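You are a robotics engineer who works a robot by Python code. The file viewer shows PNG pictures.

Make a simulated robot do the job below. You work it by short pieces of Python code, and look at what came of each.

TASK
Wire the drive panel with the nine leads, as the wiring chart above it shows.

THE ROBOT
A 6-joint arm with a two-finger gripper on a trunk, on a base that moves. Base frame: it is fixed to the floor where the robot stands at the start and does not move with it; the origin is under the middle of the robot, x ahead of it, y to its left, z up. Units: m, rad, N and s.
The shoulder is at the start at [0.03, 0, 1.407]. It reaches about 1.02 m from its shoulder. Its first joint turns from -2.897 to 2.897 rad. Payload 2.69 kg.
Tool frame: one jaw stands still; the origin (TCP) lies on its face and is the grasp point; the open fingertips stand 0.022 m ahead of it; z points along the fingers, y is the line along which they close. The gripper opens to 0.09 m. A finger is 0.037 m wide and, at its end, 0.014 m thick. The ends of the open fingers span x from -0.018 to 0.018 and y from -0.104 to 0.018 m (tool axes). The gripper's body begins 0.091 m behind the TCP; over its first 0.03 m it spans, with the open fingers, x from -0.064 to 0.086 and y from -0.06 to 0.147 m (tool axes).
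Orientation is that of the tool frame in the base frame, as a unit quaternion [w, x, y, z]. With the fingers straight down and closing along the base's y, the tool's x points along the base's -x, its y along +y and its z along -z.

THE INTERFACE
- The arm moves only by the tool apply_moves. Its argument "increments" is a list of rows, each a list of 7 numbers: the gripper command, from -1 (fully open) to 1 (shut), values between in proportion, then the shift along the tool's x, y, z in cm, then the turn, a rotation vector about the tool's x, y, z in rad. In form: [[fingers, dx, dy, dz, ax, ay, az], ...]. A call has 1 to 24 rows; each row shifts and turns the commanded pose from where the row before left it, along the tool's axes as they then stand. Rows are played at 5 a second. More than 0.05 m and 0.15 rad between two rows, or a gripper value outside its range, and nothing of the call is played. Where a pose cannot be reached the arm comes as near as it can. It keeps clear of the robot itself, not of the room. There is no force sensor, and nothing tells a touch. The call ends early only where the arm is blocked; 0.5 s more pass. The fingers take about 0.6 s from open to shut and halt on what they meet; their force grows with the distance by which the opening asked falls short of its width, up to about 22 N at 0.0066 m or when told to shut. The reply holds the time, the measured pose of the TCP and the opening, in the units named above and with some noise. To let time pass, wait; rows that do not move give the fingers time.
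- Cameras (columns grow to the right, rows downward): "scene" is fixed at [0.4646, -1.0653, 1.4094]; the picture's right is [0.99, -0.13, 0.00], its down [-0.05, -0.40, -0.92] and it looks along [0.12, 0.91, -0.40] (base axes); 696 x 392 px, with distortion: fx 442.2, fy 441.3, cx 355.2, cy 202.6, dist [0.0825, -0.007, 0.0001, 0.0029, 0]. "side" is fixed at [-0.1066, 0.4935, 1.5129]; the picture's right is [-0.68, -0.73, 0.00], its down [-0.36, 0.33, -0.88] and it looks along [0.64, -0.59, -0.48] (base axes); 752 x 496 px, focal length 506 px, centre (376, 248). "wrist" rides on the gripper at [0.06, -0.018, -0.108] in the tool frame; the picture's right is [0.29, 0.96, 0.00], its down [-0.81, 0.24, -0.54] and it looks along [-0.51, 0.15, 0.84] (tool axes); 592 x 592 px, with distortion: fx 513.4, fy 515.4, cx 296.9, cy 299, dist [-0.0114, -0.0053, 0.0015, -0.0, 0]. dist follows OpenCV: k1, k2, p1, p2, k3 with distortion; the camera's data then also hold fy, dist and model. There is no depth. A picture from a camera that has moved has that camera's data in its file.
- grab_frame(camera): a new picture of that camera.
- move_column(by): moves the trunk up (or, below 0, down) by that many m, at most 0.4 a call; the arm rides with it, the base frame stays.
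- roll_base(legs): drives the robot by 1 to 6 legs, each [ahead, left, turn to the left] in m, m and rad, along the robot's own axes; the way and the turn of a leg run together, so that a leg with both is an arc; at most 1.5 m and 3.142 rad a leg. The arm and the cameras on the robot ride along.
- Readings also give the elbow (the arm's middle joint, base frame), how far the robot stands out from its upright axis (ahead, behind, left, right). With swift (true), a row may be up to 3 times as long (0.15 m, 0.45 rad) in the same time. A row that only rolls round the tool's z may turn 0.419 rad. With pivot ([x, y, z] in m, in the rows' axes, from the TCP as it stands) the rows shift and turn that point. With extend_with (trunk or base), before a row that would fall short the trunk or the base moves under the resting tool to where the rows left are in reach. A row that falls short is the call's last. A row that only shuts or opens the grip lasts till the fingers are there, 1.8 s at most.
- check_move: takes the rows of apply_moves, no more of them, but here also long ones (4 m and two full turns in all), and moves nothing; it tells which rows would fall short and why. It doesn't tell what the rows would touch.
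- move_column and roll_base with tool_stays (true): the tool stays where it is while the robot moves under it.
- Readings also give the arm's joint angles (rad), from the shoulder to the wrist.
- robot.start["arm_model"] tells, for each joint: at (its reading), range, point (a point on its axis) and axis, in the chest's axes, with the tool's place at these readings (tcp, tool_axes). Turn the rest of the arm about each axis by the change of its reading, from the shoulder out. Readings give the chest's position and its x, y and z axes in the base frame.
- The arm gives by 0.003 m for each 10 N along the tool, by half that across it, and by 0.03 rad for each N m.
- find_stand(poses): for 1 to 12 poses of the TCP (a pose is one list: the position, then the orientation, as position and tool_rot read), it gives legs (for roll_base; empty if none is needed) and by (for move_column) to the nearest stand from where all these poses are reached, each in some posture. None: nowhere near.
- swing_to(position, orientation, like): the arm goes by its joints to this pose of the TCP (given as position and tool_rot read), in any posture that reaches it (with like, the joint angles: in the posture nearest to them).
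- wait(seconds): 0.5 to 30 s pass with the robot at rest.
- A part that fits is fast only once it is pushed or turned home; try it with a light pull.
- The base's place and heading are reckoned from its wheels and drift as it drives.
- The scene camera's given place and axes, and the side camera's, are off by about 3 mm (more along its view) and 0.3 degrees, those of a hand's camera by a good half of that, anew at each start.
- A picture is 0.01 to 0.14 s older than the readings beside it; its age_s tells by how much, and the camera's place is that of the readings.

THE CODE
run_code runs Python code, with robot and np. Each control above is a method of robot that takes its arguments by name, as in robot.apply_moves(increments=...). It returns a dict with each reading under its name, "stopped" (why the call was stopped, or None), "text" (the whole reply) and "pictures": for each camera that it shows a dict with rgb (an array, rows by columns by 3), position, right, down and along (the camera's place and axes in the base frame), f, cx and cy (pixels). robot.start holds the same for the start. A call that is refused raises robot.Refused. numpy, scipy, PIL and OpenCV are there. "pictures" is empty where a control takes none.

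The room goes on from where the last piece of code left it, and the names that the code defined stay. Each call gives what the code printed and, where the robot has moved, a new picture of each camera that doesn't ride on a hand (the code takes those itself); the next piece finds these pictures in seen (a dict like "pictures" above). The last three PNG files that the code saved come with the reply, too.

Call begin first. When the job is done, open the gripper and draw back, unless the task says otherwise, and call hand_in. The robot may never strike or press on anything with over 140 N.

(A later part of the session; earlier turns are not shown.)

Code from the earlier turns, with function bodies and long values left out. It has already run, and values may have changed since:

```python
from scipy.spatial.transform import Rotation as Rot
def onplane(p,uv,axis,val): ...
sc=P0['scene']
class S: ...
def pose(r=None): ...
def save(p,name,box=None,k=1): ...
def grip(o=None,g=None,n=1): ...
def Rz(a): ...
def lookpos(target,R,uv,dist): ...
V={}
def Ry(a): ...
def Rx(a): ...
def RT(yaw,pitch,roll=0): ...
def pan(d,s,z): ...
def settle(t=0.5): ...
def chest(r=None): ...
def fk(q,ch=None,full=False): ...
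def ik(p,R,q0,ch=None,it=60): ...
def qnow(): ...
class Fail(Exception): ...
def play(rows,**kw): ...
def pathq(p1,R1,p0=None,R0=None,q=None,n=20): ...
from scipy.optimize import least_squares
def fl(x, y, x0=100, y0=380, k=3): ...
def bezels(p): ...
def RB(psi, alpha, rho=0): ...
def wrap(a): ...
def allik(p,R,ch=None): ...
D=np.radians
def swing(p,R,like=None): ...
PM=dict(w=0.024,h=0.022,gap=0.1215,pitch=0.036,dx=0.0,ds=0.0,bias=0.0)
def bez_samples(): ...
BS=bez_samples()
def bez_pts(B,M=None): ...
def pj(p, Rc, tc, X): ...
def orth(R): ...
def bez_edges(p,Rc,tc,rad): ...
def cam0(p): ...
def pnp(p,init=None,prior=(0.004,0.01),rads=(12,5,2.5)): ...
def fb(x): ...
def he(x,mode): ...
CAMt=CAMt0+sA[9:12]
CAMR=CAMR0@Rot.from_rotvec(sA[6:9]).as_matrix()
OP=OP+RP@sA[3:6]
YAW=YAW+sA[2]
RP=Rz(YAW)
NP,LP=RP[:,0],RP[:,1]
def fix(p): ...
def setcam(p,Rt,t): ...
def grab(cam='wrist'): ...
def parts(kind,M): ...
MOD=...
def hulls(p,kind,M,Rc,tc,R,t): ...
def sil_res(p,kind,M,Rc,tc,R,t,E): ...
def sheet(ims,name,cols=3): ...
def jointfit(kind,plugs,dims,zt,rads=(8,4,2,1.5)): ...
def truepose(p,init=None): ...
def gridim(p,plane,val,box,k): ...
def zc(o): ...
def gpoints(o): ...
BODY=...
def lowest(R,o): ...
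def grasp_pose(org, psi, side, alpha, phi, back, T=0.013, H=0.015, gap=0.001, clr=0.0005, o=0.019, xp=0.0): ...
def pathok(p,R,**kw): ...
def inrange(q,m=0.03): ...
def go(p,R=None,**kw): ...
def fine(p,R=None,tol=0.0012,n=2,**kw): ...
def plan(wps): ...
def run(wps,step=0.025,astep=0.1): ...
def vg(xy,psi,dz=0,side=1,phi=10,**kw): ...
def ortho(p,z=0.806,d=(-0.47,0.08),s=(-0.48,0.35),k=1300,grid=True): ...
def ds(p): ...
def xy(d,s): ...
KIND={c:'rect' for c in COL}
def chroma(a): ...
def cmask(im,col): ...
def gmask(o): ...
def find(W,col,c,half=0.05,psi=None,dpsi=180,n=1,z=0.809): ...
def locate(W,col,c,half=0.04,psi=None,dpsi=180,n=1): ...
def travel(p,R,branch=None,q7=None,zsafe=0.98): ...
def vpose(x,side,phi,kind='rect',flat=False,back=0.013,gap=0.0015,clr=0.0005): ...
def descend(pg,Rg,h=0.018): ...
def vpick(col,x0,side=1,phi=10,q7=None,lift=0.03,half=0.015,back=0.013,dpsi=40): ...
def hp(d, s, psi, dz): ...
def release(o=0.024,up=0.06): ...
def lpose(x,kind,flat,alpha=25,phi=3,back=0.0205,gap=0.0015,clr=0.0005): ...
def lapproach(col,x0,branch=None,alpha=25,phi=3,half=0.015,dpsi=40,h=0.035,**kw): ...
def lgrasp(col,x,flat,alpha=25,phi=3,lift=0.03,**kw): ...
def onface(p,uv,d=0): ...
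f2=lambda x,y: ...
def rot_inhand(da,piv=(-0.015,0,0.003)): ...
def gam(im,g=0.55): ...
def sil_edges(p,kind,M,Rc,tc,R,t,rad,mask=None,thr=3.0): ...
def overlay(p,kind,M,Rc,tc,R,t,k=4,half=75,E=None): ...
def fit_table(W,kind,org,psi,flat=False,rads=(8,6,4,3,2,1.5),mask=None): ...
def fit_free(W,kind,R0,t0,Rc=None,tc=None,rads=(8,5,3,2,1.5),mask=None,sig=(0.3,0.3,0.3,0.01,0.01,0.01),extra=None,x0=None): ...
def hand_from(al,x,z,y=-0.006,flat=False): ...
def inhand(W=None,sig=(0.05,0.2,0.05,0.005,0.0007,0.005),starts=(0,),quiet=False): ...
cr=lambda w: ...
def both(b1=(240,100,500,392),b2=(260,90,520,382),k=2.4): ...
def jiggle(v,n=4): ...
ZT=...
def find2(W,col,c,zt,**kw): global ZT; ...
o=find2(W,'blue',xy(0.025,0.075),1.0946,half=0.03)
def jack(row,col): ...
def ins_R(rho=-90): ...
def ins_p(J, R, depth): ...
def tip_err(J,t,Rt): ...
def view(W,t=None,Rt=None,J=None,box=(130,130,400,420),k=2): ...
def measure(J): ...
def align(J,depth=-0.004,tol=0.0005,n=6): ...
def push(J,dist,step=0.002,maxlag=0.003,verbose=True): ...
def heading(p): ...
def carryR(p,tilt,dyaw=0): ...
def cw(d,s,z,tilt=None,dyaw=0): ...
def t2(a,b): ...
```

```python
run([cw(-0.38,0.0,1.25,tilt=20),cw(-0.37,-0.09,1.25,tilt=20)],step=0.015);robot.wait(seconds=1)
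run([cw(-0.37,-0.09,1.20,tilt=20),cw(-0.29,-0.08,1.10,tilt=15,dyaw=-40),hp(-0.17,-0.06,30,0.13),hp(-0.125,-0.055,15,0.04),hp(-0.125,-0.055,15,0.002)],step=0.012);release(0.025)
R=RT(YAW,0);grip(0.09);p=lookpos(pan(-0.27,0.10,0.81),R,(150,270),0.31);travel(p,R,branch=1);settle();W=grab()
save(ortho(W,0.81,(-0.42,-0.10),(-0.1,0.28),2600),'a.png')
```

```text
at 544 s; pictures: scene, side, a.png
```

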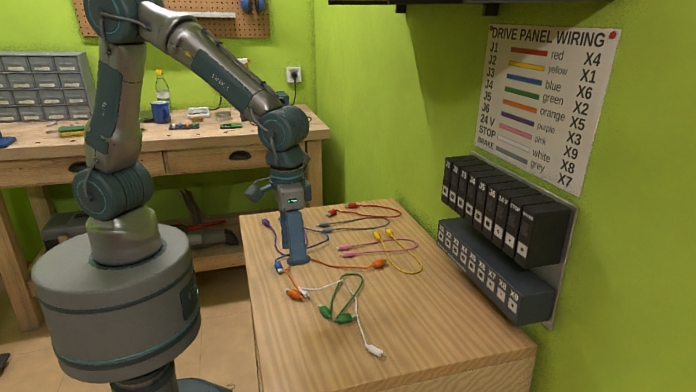

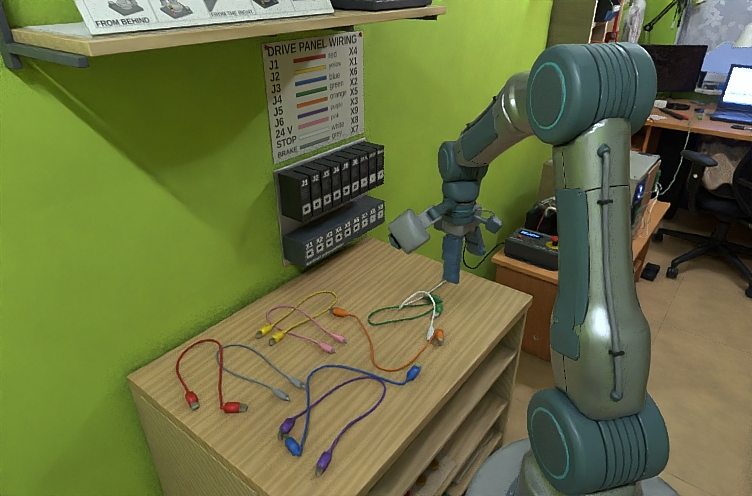

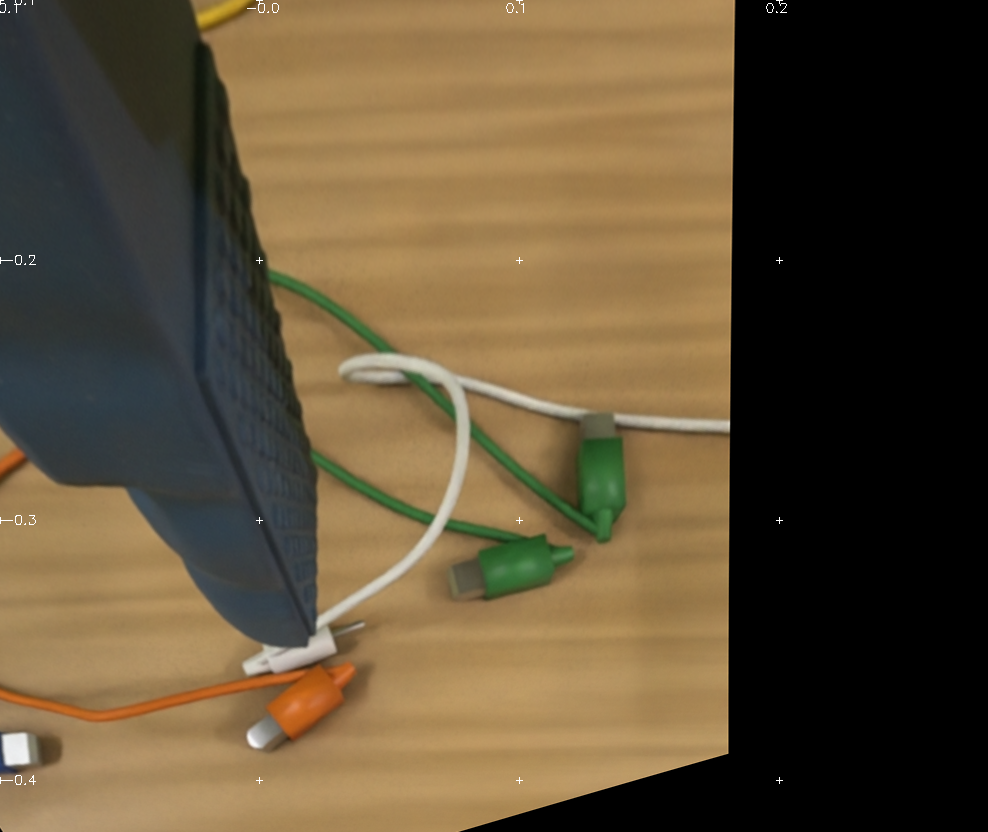

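```python
vpick('green',np.r_[xy(-0.269,0.131),D(12)],side=1,phi=12,back=0.018)
run([cw(-0.29,0.12,0.95,dyaw=30),cw(-0.28,0.09,1.08,dyaw=60),cw(-0.28,0.08,1.16,dyaw=60)],step=0.015);jiggle([0,0,0.025],4)
run([cw(-0.28,0.08,1.23,tilt=38,dyaw=60)],step=0.015);jiggle([0,0,0.025],4);settle();print(S.last['opening'],qnow());both()
```

```text
green score 1.13 ds [-0.2695  0.1312] psi 13.1 flat [(72, 0.45), (95, 0.57)]
descend [-2.1  0.3  2.8]
opening 0.0002 0.0002 q [ 0.483  0.616  0.     1.721 -0.25   0.682  2.615]
0.0002 [ 0.496 -0.072  0.     1.827  0.175  0.527  1.154]
at 573 s; pictures: scene, side, a.png
```

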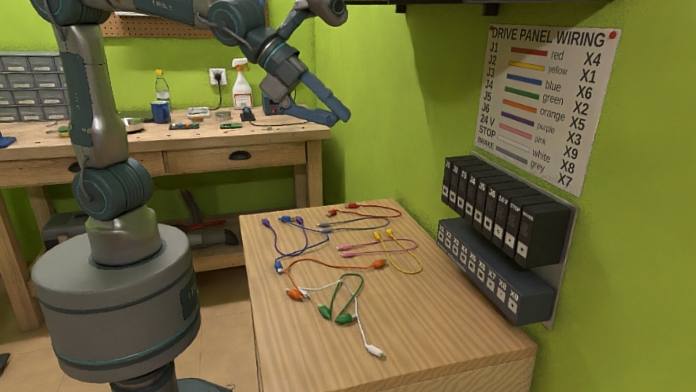

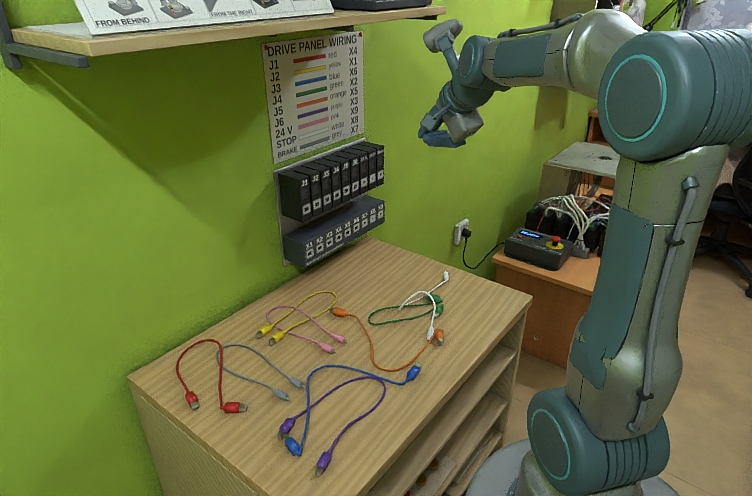

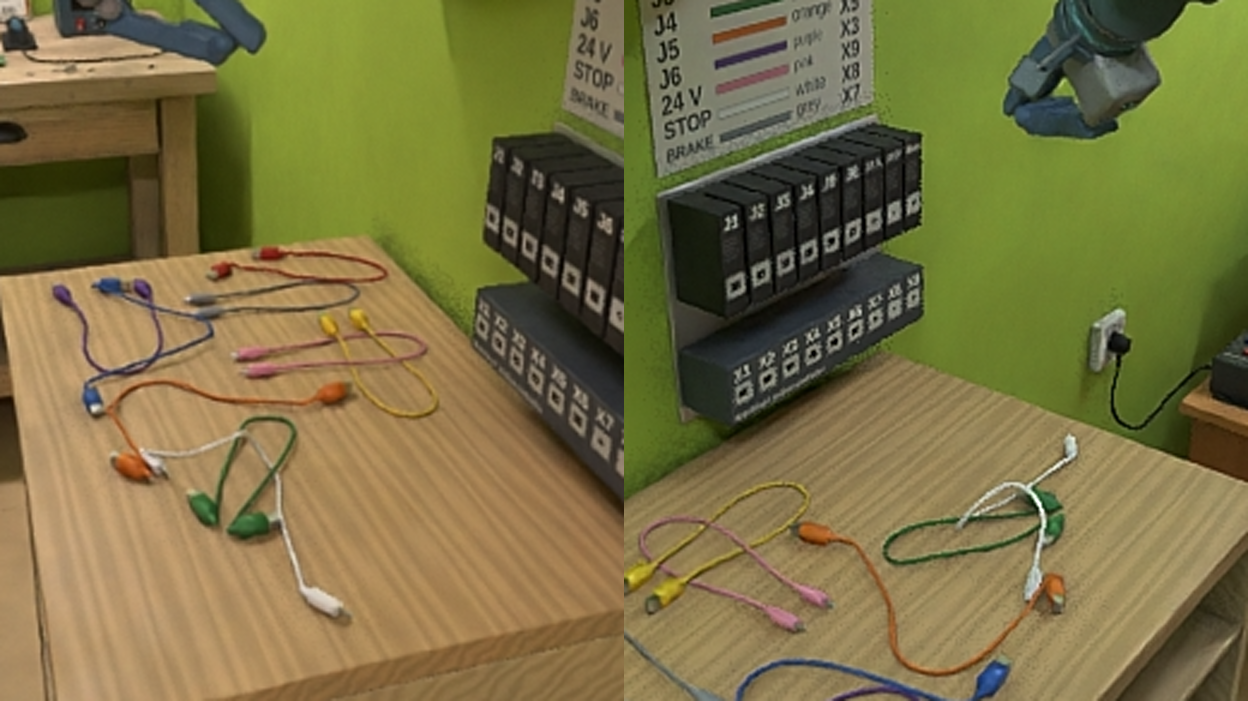

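```python
def vpick(col,x0,side=1,phi=10,q7=None,lift=0.03,half=0.015,back=0.013,dpsi=40,clr=0.0003):
    pg,Rg=vpose(x0,side,phi);grip(0.04)
    travel(pg+[0,0,0.055],Rg,branch=1,q7=q7);settle();W=grab()
    c=x0[:2]-0.013*np.array([np.cos(x0[2]),np.sin(x0[2])])
    x,flat,im=locate(W,col,c,half,x0[2],dpsi)[0];sheet([im,W['rgb'][50:450,100:500]],'a.png')
    pg,Rg=vpose(x,side,phi,KIND[col],flat,back,clr=clr);grip(0.022 if flat else 0.020)
    print('descend',descend(pg,Rg));o=grip(g=1,n=2)
    S.held=dict(col=col,x=x,p=S.cp.copy(),R=S.cR.copy())
    go(S.cp+[0,0,lift],step=0.01);settle();print('opening',o,S.last['opening'],'q',qnow().round(2));W2=grab()
    sheet([im,W['rgb'][50:450,100:500],W2['rgb'][100:500,100:500]],'a.png')
    if S.last['opening']<0.006: raise Fail('empty')
def clickplug(front,rear,cam=None):
    cam=cam or sc;a=onplane(cam,front,2,0.808);b=onplane(cam,rear,2,0.808);ps=np.arctan2(*(a-b)[[1,0]]);print(ds(a).round(3),np.degrees(ps).round());return np.r_[a[:2],ps]
z1=lambda x,y:(240+x/2.4,100+y/2.4)
x0=clickplug(z1(340,610),z1(310,596))
vpick('white',x0,side=-1,phi=15,half=0.02)
```

```text
[-0.247  0.254] -41.0
white score 1.30 ds [-0.2454  0.2504] psi -44.6 up [(93, 0.73)]
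descend [-2.4 -0.   1.1]
opening 0.0066 0.0066 q [ 0.71  0.88  0.    1.21  0.31  1.05 -0.08]
at 586 s; pictures: scene, side, a.png
```

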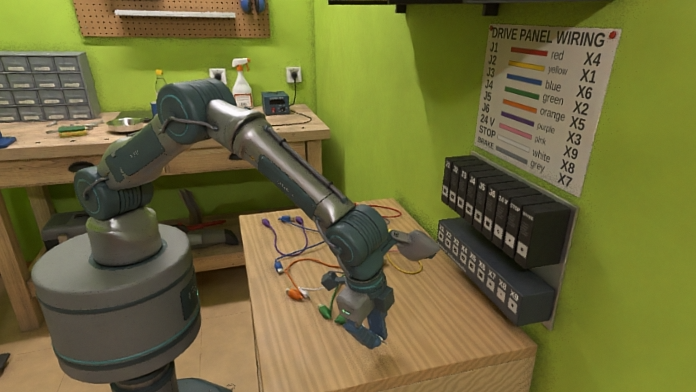

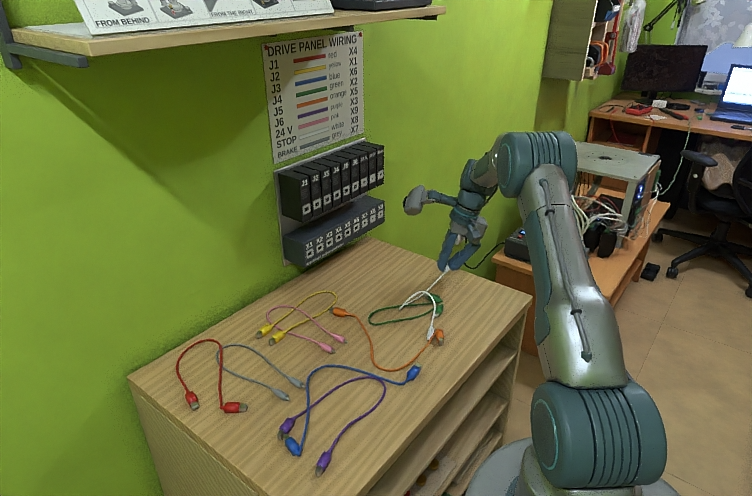

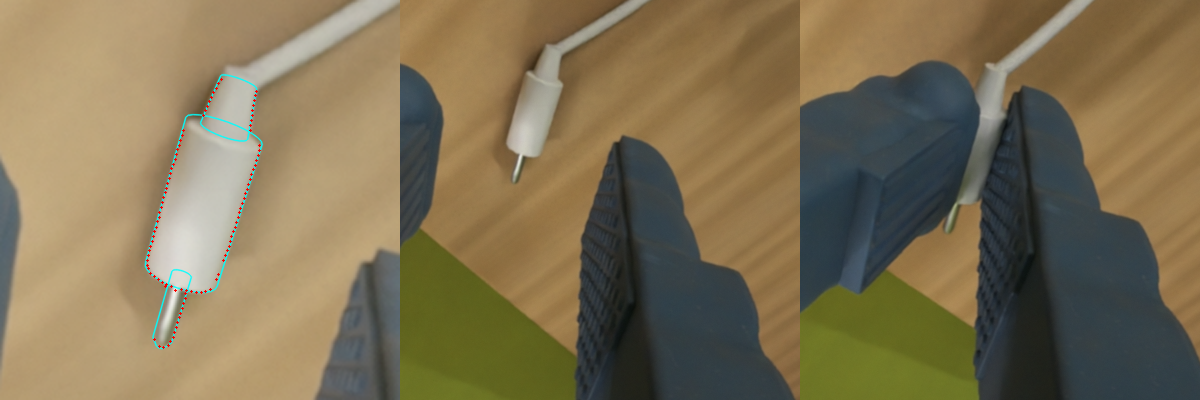

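```python
run([cw(-0.25,0.2,0.95),cw(-0.26,0.14,1.08),cw(-0.27,0.12,1.16)],step=0.012);jiggle([0,0,0.02],3)
run([cw(-0.27,0.12,1.24,tilt=38)],step=0.012);jiggle([0,0,0.02],3);settle();print(S.last['opening'],qnow());both()
```

```text
0.0063 [ 0.646  0.093  0.     1.566  0.471  0.866 -0.264]
at 600 s; pictures: scene, side, a.png
```

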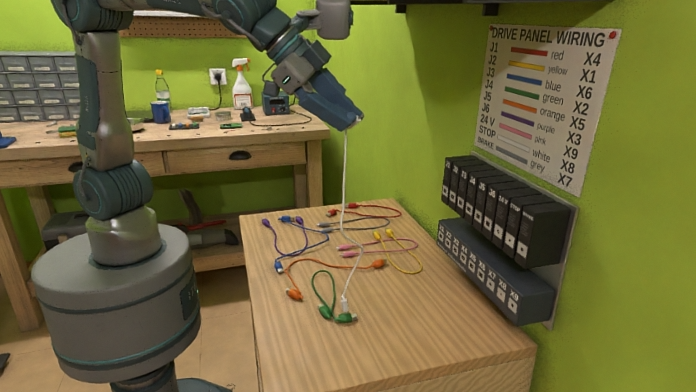

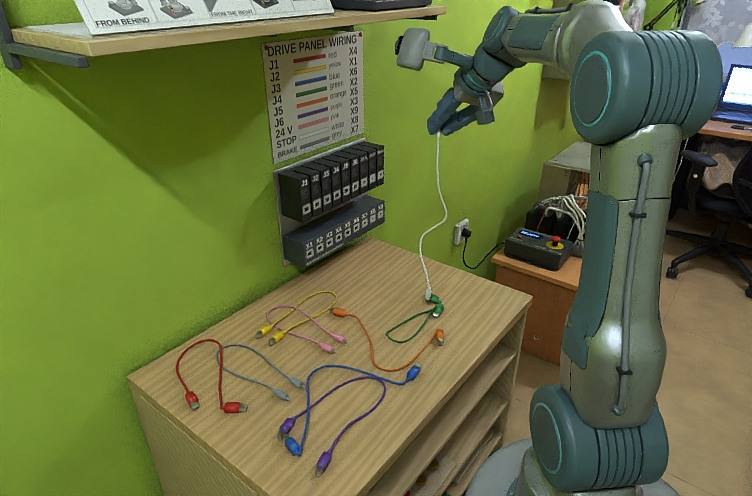

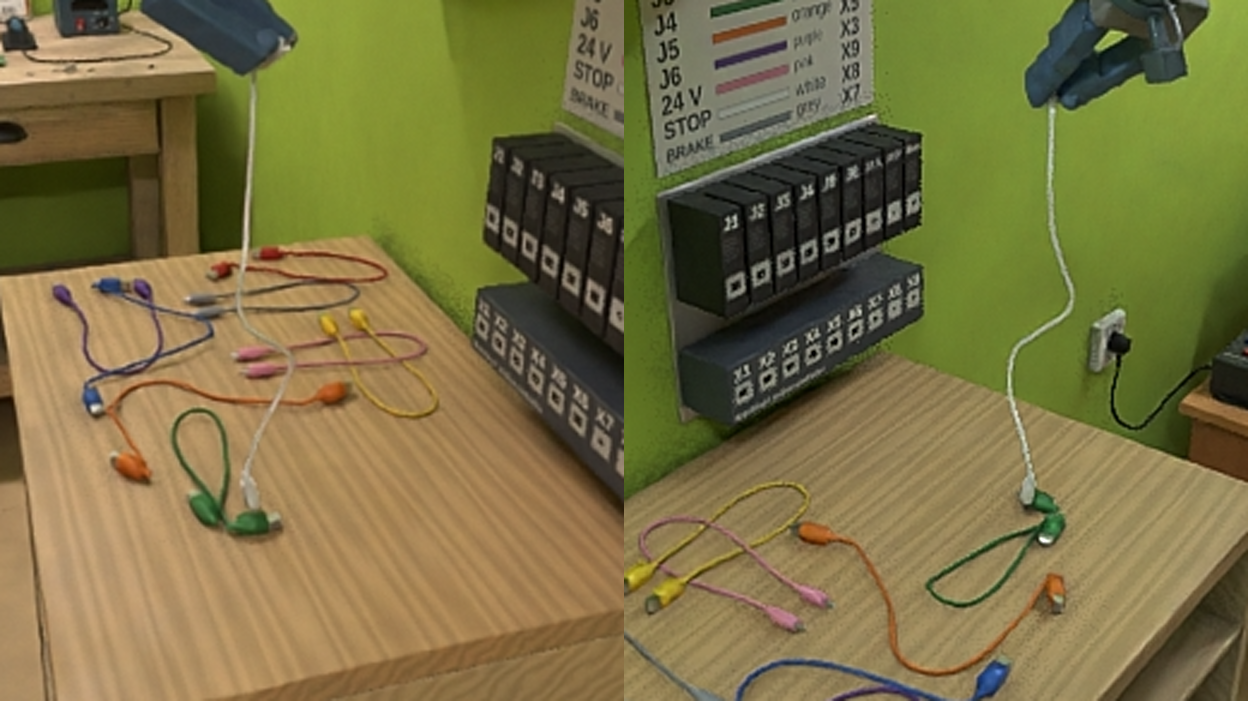

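```python
run([cw(-0.27,0.12,1.27,tilt=40),cw(-0.2,0.11,1.25,tilt=45,dyaw=30)],step=0.012);robot.wait(seconds=1)
run([cw(-0.17,0.11,1.17,tilt=35,dyaw=40),cw(-0.22,0.16,1.07,tilt=15,dyaw=50),hp(-0.2,0.21,9,0.14),hp(-0.13,0.22,9,0.05),hp(-0.12,0.22,9,0.003)],step=0.012);release(0.022)
grip(0.06);W=grab();o=locate(W,'white',xy(-0.13,0.22),0.04);sheet([W['rgb'],o[0][2]],'a.png')
```

```text
Traceback (most recent call last):
  File "code79", line 3, in <module>
    run([cw(-0.17,0.11,1.17,tilt=35,dyaw=40),cw(-0.22,0.16,1.07,tilt=15,dyaw=50),hp(-0.2,0.21,9,0.14),hp(-0.13,0.22,9,0.05),hp(-0.12,0.22,9,0.003)],step=0.012);release(0.022)
    ~~~^^^^^^^^^^^^^^^^^^^^^^^^^^^^^^^^^^^^^^^^^^^^^^^^^^^^^^^^^^^^^^^^^^^^^^^^^^^^^^^^^^^^^^^^^^^^^^^^^^^^^^^^^^^^^^^^^^^^^^^^^^^^^^^^^^^^^^^^^^^^^^^^^^^^^^^^
  File "code31", line 10, in run
    if not ok: raise Fail('plan not ok %s'%q)
               ^^^^^^^^^^^^^^^^^^^^^^^^^^^^^^
Fail: plan not ok [ 0.5622  1.243   0.      0.4395  0.1899  1.6321 -0.7262]
at 604 s; pictures: scene, side
```

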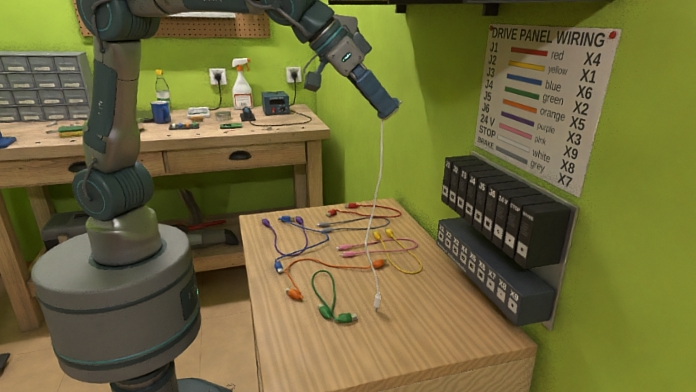

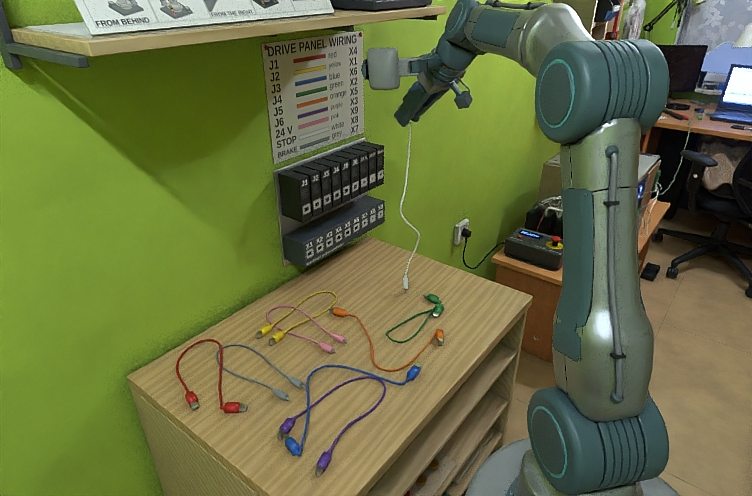

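```python
run([cw(-0.19,0.10,1.17,tilt=35,dyaw=40),cw(-0.22,0.14,1.07,tilt=15,dyaw=50),hp(-0.21,0.18,9,0.14),hp(-0.15,0.2,9,0.04),hp(-0.14,0.2,9,0.003)],step=0.012);release(0.022)
grip(0.06);W=grab();o=locate(W,'white',xy(-0.15,0.2),0.04);sheet([W['rgb'],o[0][2]],'a.png')
```

```text
Traceback (most recent call last):
  File "code80", line 2, in <module>
    run([cw(-0.19,0.10,1.17,tilt=35,dyaw=40),cw(-0.22,0.14,1.07,tilt=15,dyaw=50),hp(-0.21,0.18,9,0.14),hp(-0.15,0.2,9,0.04),hp(-0.14,0.2,9,0.003)],step=0.012);release(0.022)
                                                                                                                                                               ~~~~~~~^^^^^^^
  File "code38", line 35, in release
    settle();grip(o,n=2);go(S.cp+[0,0,up],step=0.015)
                         ~~^^^^^^^^^^^^^^^^^^^^^^^^^^
  File "code27", line 28, in go
    if not ok: raise Fail('path not ok %s'%q)
               ^^^^^^^^^^^^^^^^^^^^^^^^^^^^^^
Fail: path not ok [ 0.5511  1.3169  0.      0.2372  0.2018  1.7544 -0.6882]
at 615 s; pictures: scene, side
```

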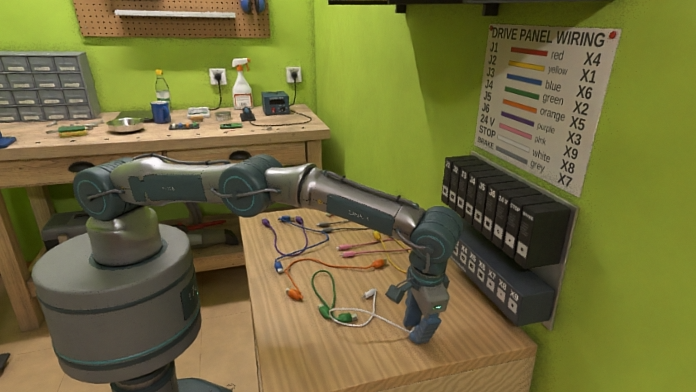

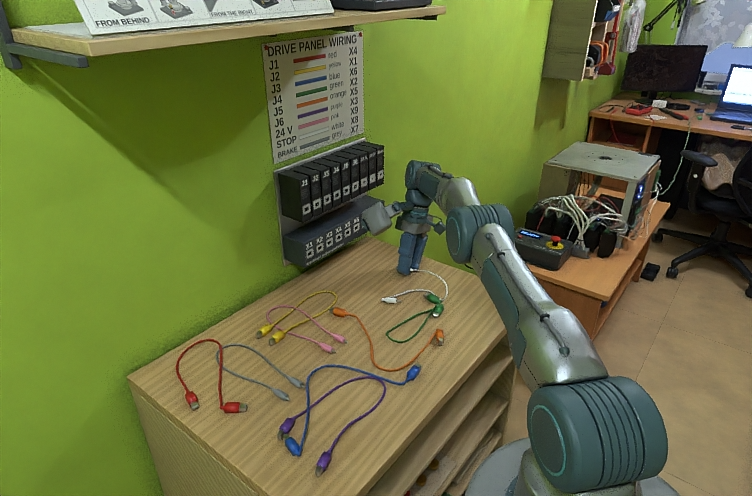

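```python
go(S.cp+[0,0,0.025],step=0.012);go(S.cp+[0,0,0.05]-0.03*NP,Rz(heading(S.cp))@Ry(-D(15))@Rz(-heading(S.cp))@S.cR)
grip(0.06);settle();W0=grab();o=locate(W0,'white',xy(-0.15,0.2),0.04);x0=o[0][0]
x,flat=lapproach('white',x0,branch=1,alpha=18,phi=4);print(qnow())
V['w0'],V['w1']=W0,S.W
Mj,ims=jointfit('jack',[(['w0','w1'],x[:2],np.degrees(x[2]))],['L','T','nl','nt','b0','b1'],0.800,rads=(4,2,1.5))
sheet([S.W['rgb']]+ims,'a.png')
```

```text
white score 1.33 ds [-0.1252  0.2204] psi 35.6 up [(77, 0.82)]
swung [ 0.6947 -0.3879  0.9807] [0.827 0.96  0.    1.127 1.363 1.297 1.035] 623.6
white score 1.33 ds [-0.1246  0.2202] psi 35.7 up [(87, 0.81)]
[0.826 1.134 0.    1.112 1.408 1.267 0.867]
jack {'L': np.float64(24.56), 'T': np.float64(12.88), 'nl': np.float64(14.08), 'nt': np.float64(3.04), 'b0': np.float64(4.31), 'b1': np.float64(3.15)} zt 0.8013047273054053 0.17605939444596547
[[ 0.7165 -0.3648  0.6219]]
at 625 s; pictures: scene, side, a.png
```

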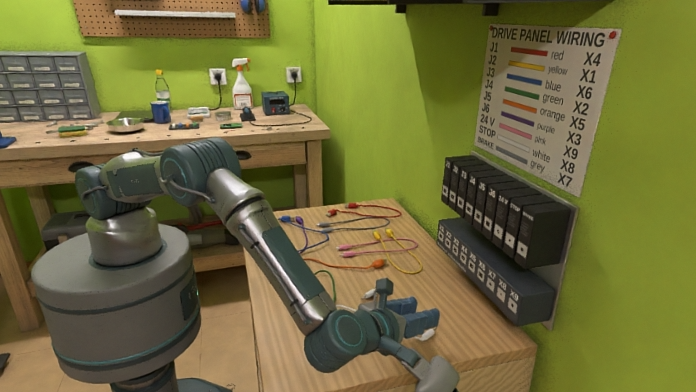

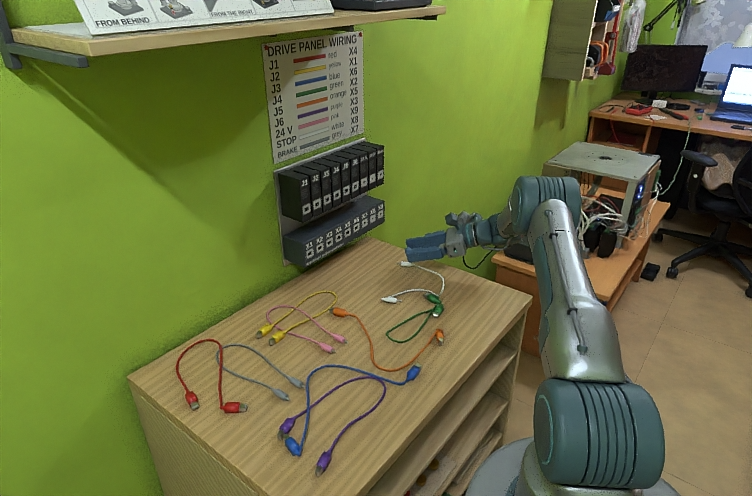

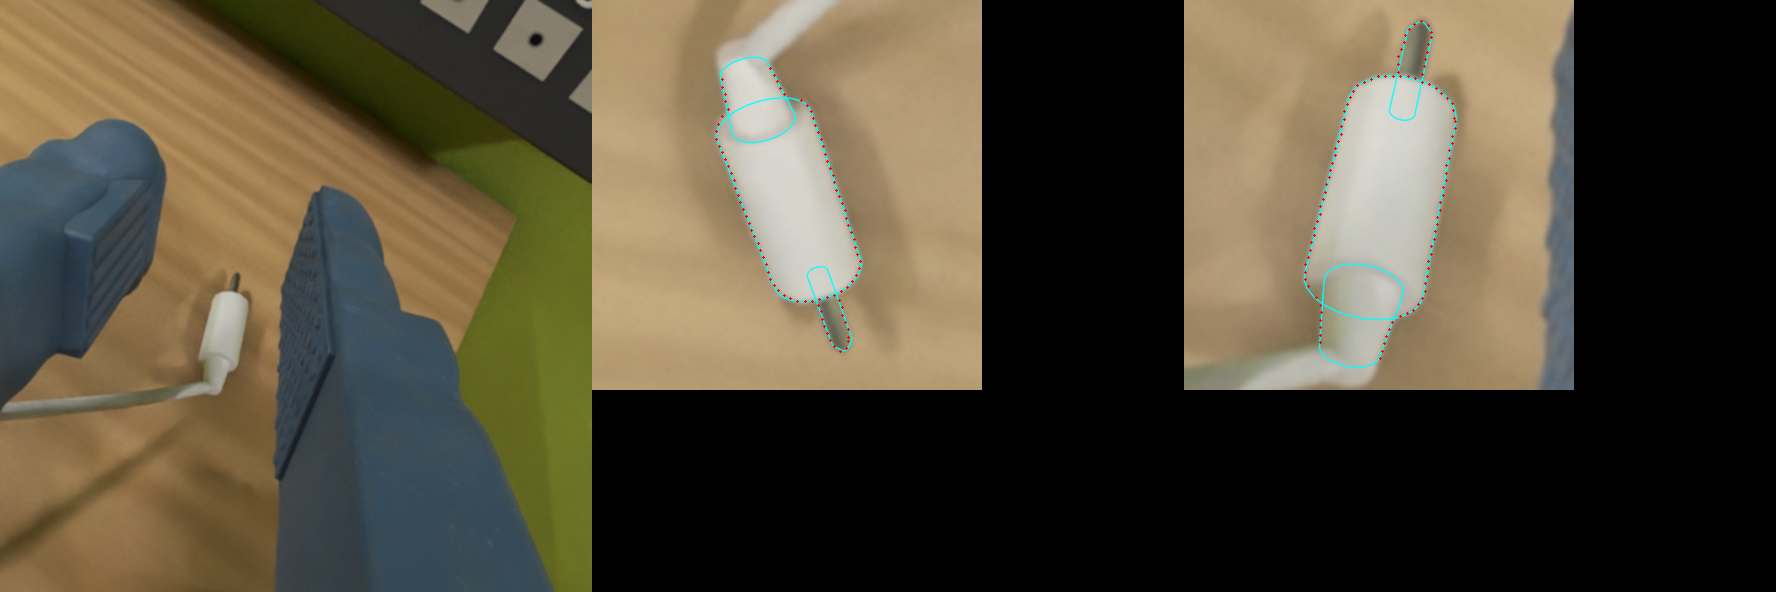

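```python
for k in('jack','barrel'): MOD[k].update(L=0.0248,b0=0.0043,b1=0.0031)
MOD['jack'].update(nl=0.014,nt=0.0033)
def lpose(x,kind,flat,alpha=18,phi=4,rear=0.0035,gap=0.0015,clr=0.0003):
    T,H=(0.015,0.013) if flat else (0.013,0.015)
    if kind!='rect': H=0.0065
    xp=-0.016 if kind!='rect' else -0.0135
    return grasp_pose(x[:2],x[2],1,D(alpha),D(phi),MOD[kind]['L']-rear,T=T,H=H,gap=gap,clr=clr,xp=xp,o=T+0.007)
def gpoints(o):
    P=[[x,y,z,0] for x in(-0.0185,0.0185) for y,z in[(0,0.022),(0.01,0.020),(0.018,0.008),(-o-0.025,zc(o)+0.005),(-o-0.007,zc(o)+0.007),(-o-0.002,zc(o)+0.005)]]
    return np.array(P)
def lgrasp(col,x,flat,alpha=18,phi=4,lift=0.03,**kw):
    kind=KIND[col];pg,Rg=lpose(x,kind,flat,alpha,phi,**kw);grip(0.023 if flat else 0.021)
    print('clearances',((BODY@Rg[2]+pg[2]-ZT)*1000).round()[[0,2,4,6]])
    fine(pg+[0,0,0.018],Rg,n=1);fine(pg+[0,0,0.005],Rg,n=1)
    for i in range(3):
        W=grab();x,qq,im=fit_table(W,kind,x[:2],x[2],flat);pg2,Rg2=lpose(x,kind,flat,alpha,phi,**kw);S.im=im
        e=pg2-W['tcp'];print(' refit',qq,'need',(e*1000).round(1),'dpsi %.1f'%np.degrees(Rot.from_matrix(Rg2@Rg.T).as_rotvec()[2]))
        if qq[1]<0.4: raise Fail('plug moved?')
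        if i>0 and np.hypot(*e[:2])<0.0013: break
        if i==2: break
        go(S.cp+e*[1,1,1 if i==0 else 0],Rg2,step=0.005);Rg=Rg2;settle()
    if e[2]<-0.002: raise Fail('descent blocked')
    o=grip(g=1,n=2);pm,Rm=W['tcp'],W['R']
    S.held=dict(col=col,x=x,p=S.cp.copy(),R=S.cR.copy())
    Rh0=Rm.T@Rz(x[2])@(Rx(np.pi/2) if flat else np.eye(3));th0=Rm.T@(np.r_[x[:2],ZT+(0.0075 if kind=='rect' and not flat else 0.0065)]-pm)
    th0[1]=-0.0070 if flat else -0.0061
    S.Rh,S.th,S.kind,S.flat=Rh0,th0,kind,flat;S.Rh0,S.th0=Rh0,th0
    print('expected',(th0*1000).round(1),'alpha %.1f'%np.degrees(np.arctan2(Rh0[0,0],Rh0[2,0])))
    go(S.cp+[0,0,lift],step=0.01);settle();print('opening',o,S.last['opening'],'q',qnow().round(2))
    im=inhand(sig=(0.05,0.03,0.05,0.0015,0.0007,0.001));sheet([S.im,im],'a.png')
    if S.last['opening']<0.009: raise Fail('bad grip')
x,flat,_=locate(S.W,'white',x[:2],0.03)[0]
lgrasp('white',x,False,alpha=15,phi=2,rear=0.0032)
```

```text
white score 1.33 ds [-0.1245  0.2201] psi 35.8 up [(98, 0.95)]
clearances [ 5. 19. -6. -4.]
 refit (91, 0.84) need [ 1.2 -1.7 -5.8] dpsi 0.1
 refit (97, 0.8) need [-1.1 -0.   0.5] dpsi 0.1
expected [-10.8  -6.1  23.4] alpha 15.2
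opening 0.0105 0.0105 q [0.81 1.18 0.   1.07 1.45 1.29 0.88]
in hand (44, 0.94) [-11.3  -6.3  23.7] alpha 16.6 side -2.2 roll 2.0 open 0.0105
at 634 s; pictures: scene, side, a.png
```

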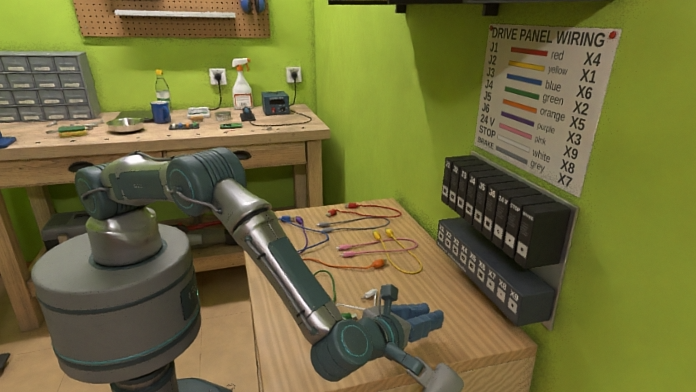

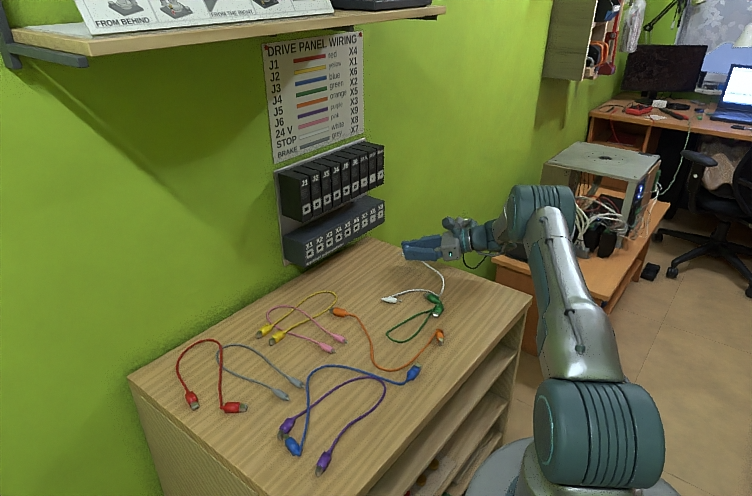

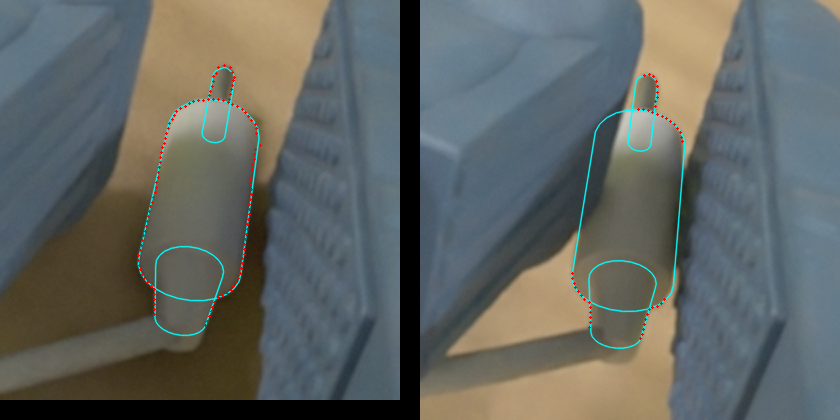

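```python
def maxdepth():
    a=S.Rh[:,0];c=max(np.array([x,y,z])@a for x in(-0.0185,0.0185) for y,z in[(0,0.022),(0.01,0.02)])
    return MOD[S.kind]['nl']-(c-S.th@a)
J=jack(0,8);R=ins_R();print('max depth',maxdepth())
wps=[(S.cp+[0,0,0.06],S.cR),(ins_p(J,R,-0.05)+[0,0,0.02],R),(ins_p(J,R,-0.02),R)];print(plan(wps));run(wps,step=0.02)
fine(ins_p(J,R,-0.004),R,step=0.008,n=1);align(J,-0.003,tol=0.0004)
sheet([view(S.W,S.t,S.Rt,J),gam(S.W['rgb'])],'a.png')
```

```text
max depth 0.007304512105650364
(True, array([ 0.5726,  1.0577,  0.    ,  1.4594,  2.6239,  1.0518, -1.2664]))
tip (in,left,up) mm [-4.3  -1.16 -0.85] axis yaw -0.7 pitch 0.4 n 50 read [-4.9 -0.2 -0.5]
tip (in,left,up) mm [-2.64  1.09  0.61] axis yaw -0.1 pitch 0.0 n 51 read [-3.8 -0.   1.1]
tip (in,left,up) mm [-3.05  0.47  0.28] axis yaw 0.2 pitch -0.4 n 49 read [-3.6  0.1 -0.6]
tip (in,left,up) mm [-3.11 -0.46  0.43] axis yaw -0.1 pitch -0.4 n 48 read [-2.8 -0.2 -0.4]
tip (in,left,up) mm [-2.54 -0.19  0.56] axis yaw 0.0 pitch -0.4 n 46 read [-2.4  0.1 -0.2]
tip (in,left,up) mm [-2.51 -0.23  0.55] axis yaw -0.0 pitch -0.4 n 47 read [-2.4  0.1 -0.2]
at 651 s; pictures: scene, side, a.png
```

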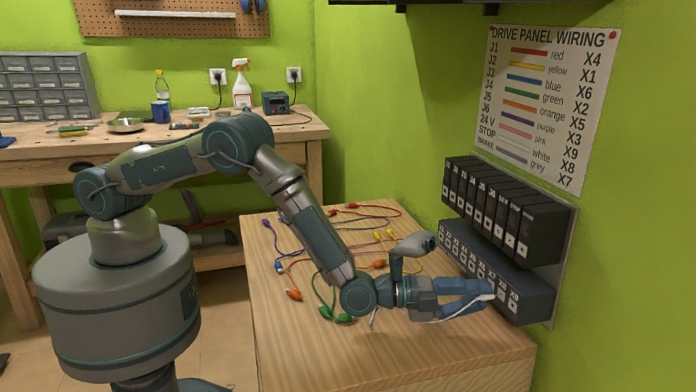

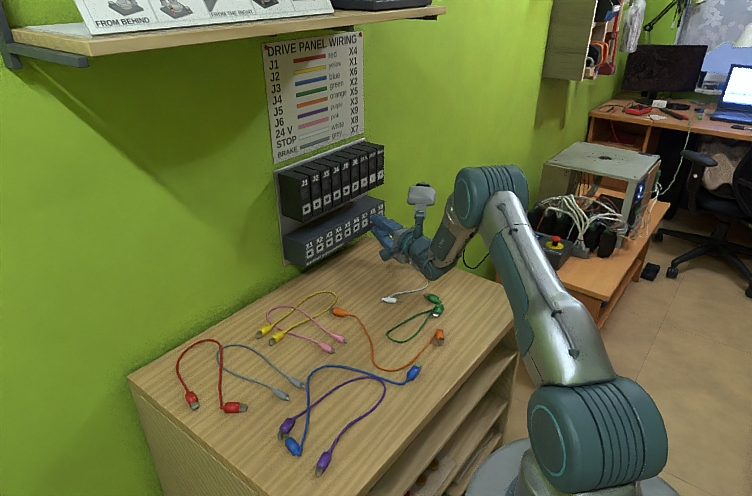

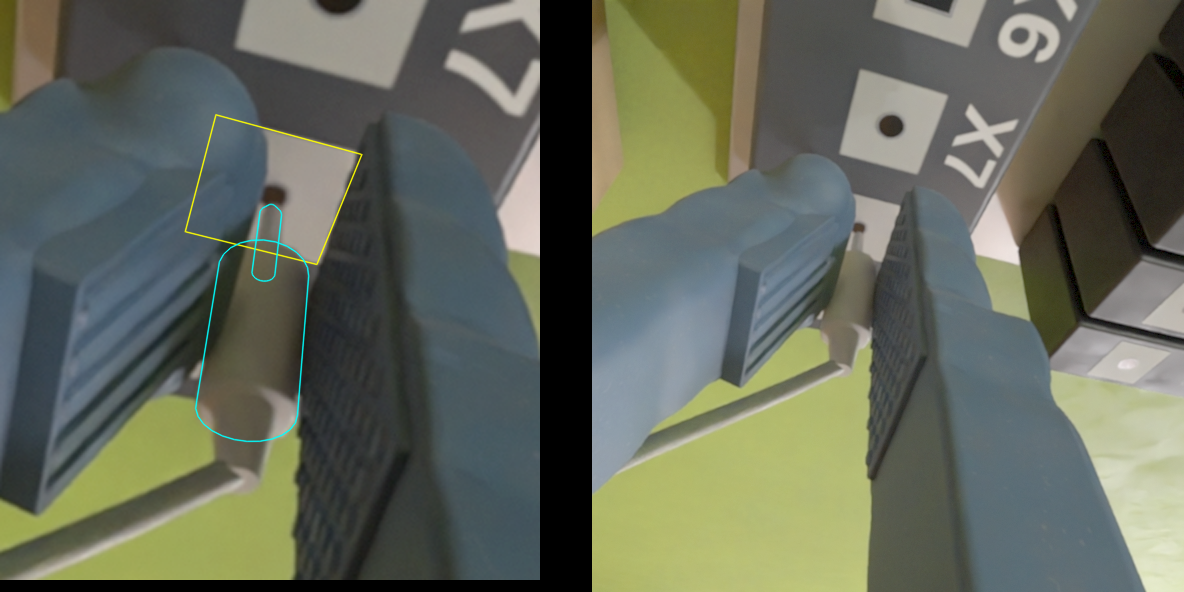

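```python
push(J,0.0095,step=0.0019);e=measure(J);sheet([view(S.W,S.t,S.Rt,J)],'a.png')
```

```text
2:(-0.6 1.0 -0.1) lag 0.1 | 4:(-0.9 1.1 -0.4) lag 2.3 | 6:(0.6 0.5 -0.1) lag 2.8 | 8:(3.5 0.0 1.3) lag 1.8 | 10:(3.4 0.7 1.2) lag 3.7 open 0.0106
tip (in,left,up) mm [ 4.82 -0.01 -1.15] axis yaw -1.0 pitch 0.5 n 47 read [3.5 1.1 0.4]
at 657 s; pictures: scene, side, a.png
```

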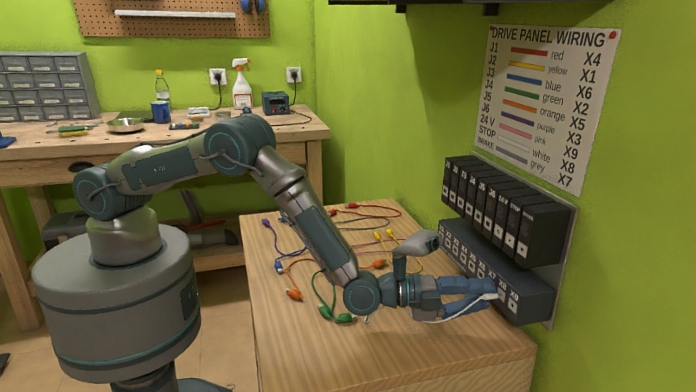

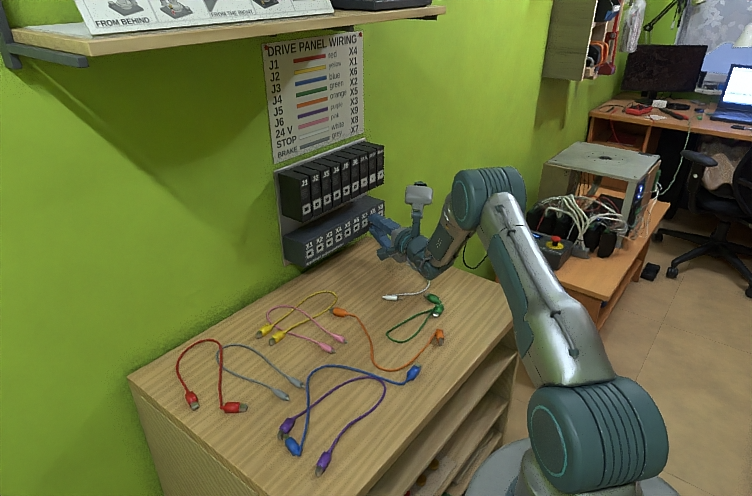

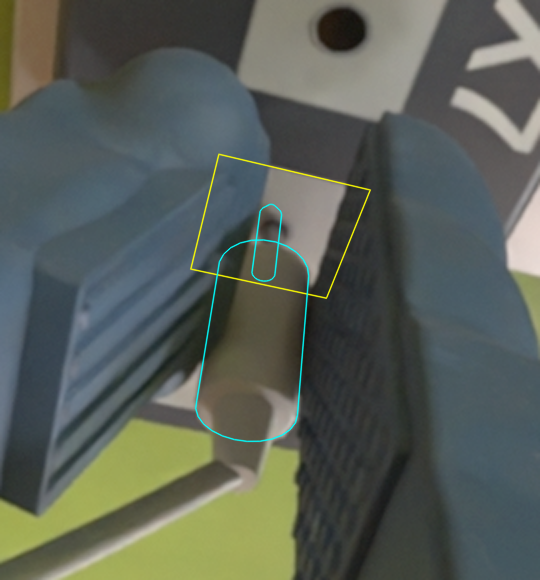

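```python
def pnp(p,init=None,prior=(0.001,0.002),rads=(6,2.5),spx=0.6):
    R0,t0=init or cam0(p);x=np.zeros(6)
    def pose_(x): return R0@Rot.from_rotvec(x[:3]).as_matrix(),t0+x[3:]
    for rad in rads:
        idx,pts,n=bez_edges(p,*pose_(x),rad)
        if len(idx)<6: return R0,t0,dict(n=len(idx),rms=9,x=x,E=(idx,pts,n))
        X=bez_pts(BS[idx]);fs=max(0.5,rad/4)
        raw=lambda x:((pj(p,*pose_(x),X)-pts)*n).sum(1)+PM['bias']
        def f(x):
            r=raw(x);r=np.sign(r)*fs*np.sqrt(np.log1p((r/fs)**2));return np.r_[r/spx,x[:3]/prior[1],x[3:]/prior[0]]
        x=least_squares(f,x,x_scale=0.001).x
    r=raw(x);good=np.abs(r)<1
    return *pose_(x),dict(n=int(good.sum()),rms=float(np.sqrt((r[good]**2).mean())),x=x,E=(idx[good],pts[good],n[good]))
def truepose(p):
    Rc,tc,info=pnp(p);Rt=RP@Rc@CAMR.T
    return OP+RP@tc-Rt@CAMt,Rt,info
t,Rt,info=truepose(S.W);print(tip_err(J,t,Rt)*1000,info['x']*1000,info['rms']);S.bias=t-pose()[0]
push(J,0.002);e=measure(J);print((S.cp-S.t)@RP*1000);sheet([view(S.W,S.t,S.Rt,J)],'a.png')
```

```text
[ 4.2233  0.6867 -0.9907] [-0.5467 -0.4464  0.584   0.3442 -0.4287 -0.7284] 0.17914936088689631
2:(6.4 0.9 -2.4) lag -0.2 open 0.0106
tip (in,left,up) mm [ 4.97  0.69 -1.09] axis yaw -0.3 pitch 0.2 n 45 read [ 5.7  1.3 -1. ]
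[ 2.6041 -0.4156 -0.1649]
at 658 s; pictures: scene, side, a.png
```

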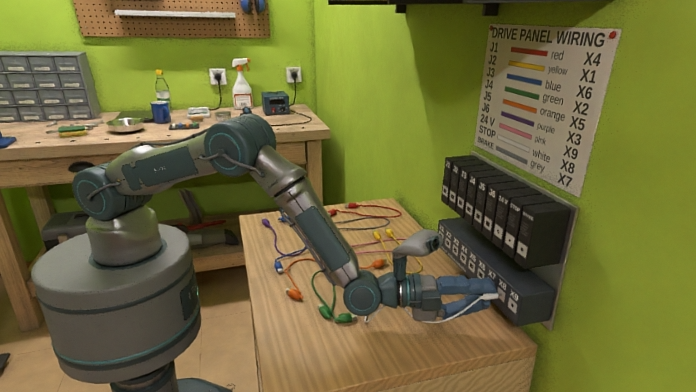

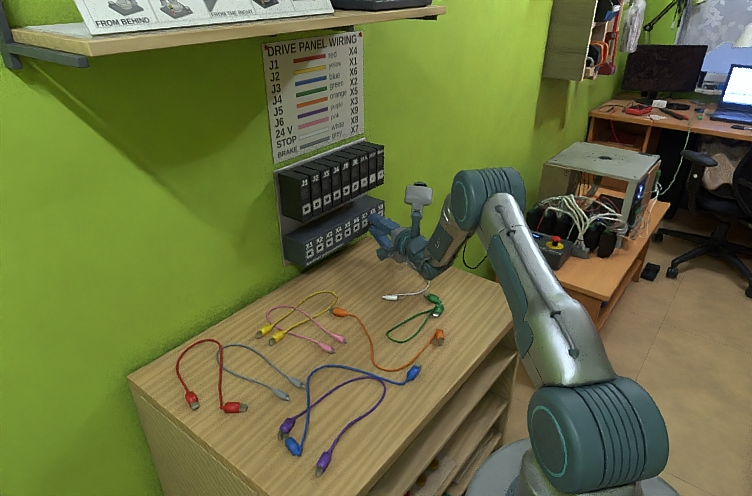

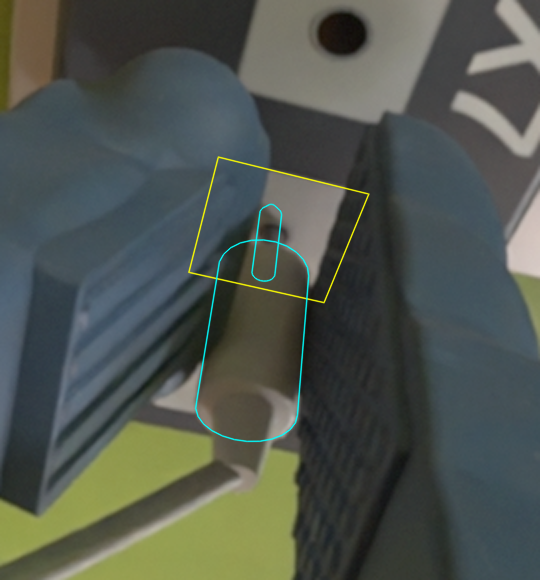

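```python
go(S.cp+RP@np.array([0,-0.0005,0.0012]));e=measure(J);print((S.cp-S.t)@RP*1000)
push(J,0.0015);e=measure(J);print((S.cp-S.t)@RP*1000)
push(J,0.0015);e=measure(J);print((S.cp-S.t)@RP*1000);sheet([view(S.W,S.t,S.Rt,J,box=(190,160,360,380),k=3)],'a.png')
```

```text
tip (in,left,up) mm [ 6.31  0.6  -0.97] axis yaw -0.1 pitch -0.1 n 44 read [ 6.   0.6 -1.2]
[ 1.2873 -0.7344  0.7408]
2:(6.4 0.6 -1.0) lag 1.4 open 0.0106
tip (in,left,up) mm [ 6.28  0.66 -0.97] axis yaw -0.1 pitch -0.1 n 44 read [ 6.1  0.6 -1.3]
[ 2.8157 -0.7887  0.7198]
2:(7.6 1.6 -1.5) lag 0.1 open 0.0106
tip (in,left,up) mm [ 7.69  0.52 -0.91] axis yaw -0.1 pitch -0.1 n 43 read [ 7.4  1.4 -1.8]
[ 2.8965 -0.673   0.6621]
at 662 s; pictures: scene, side, a.png
```

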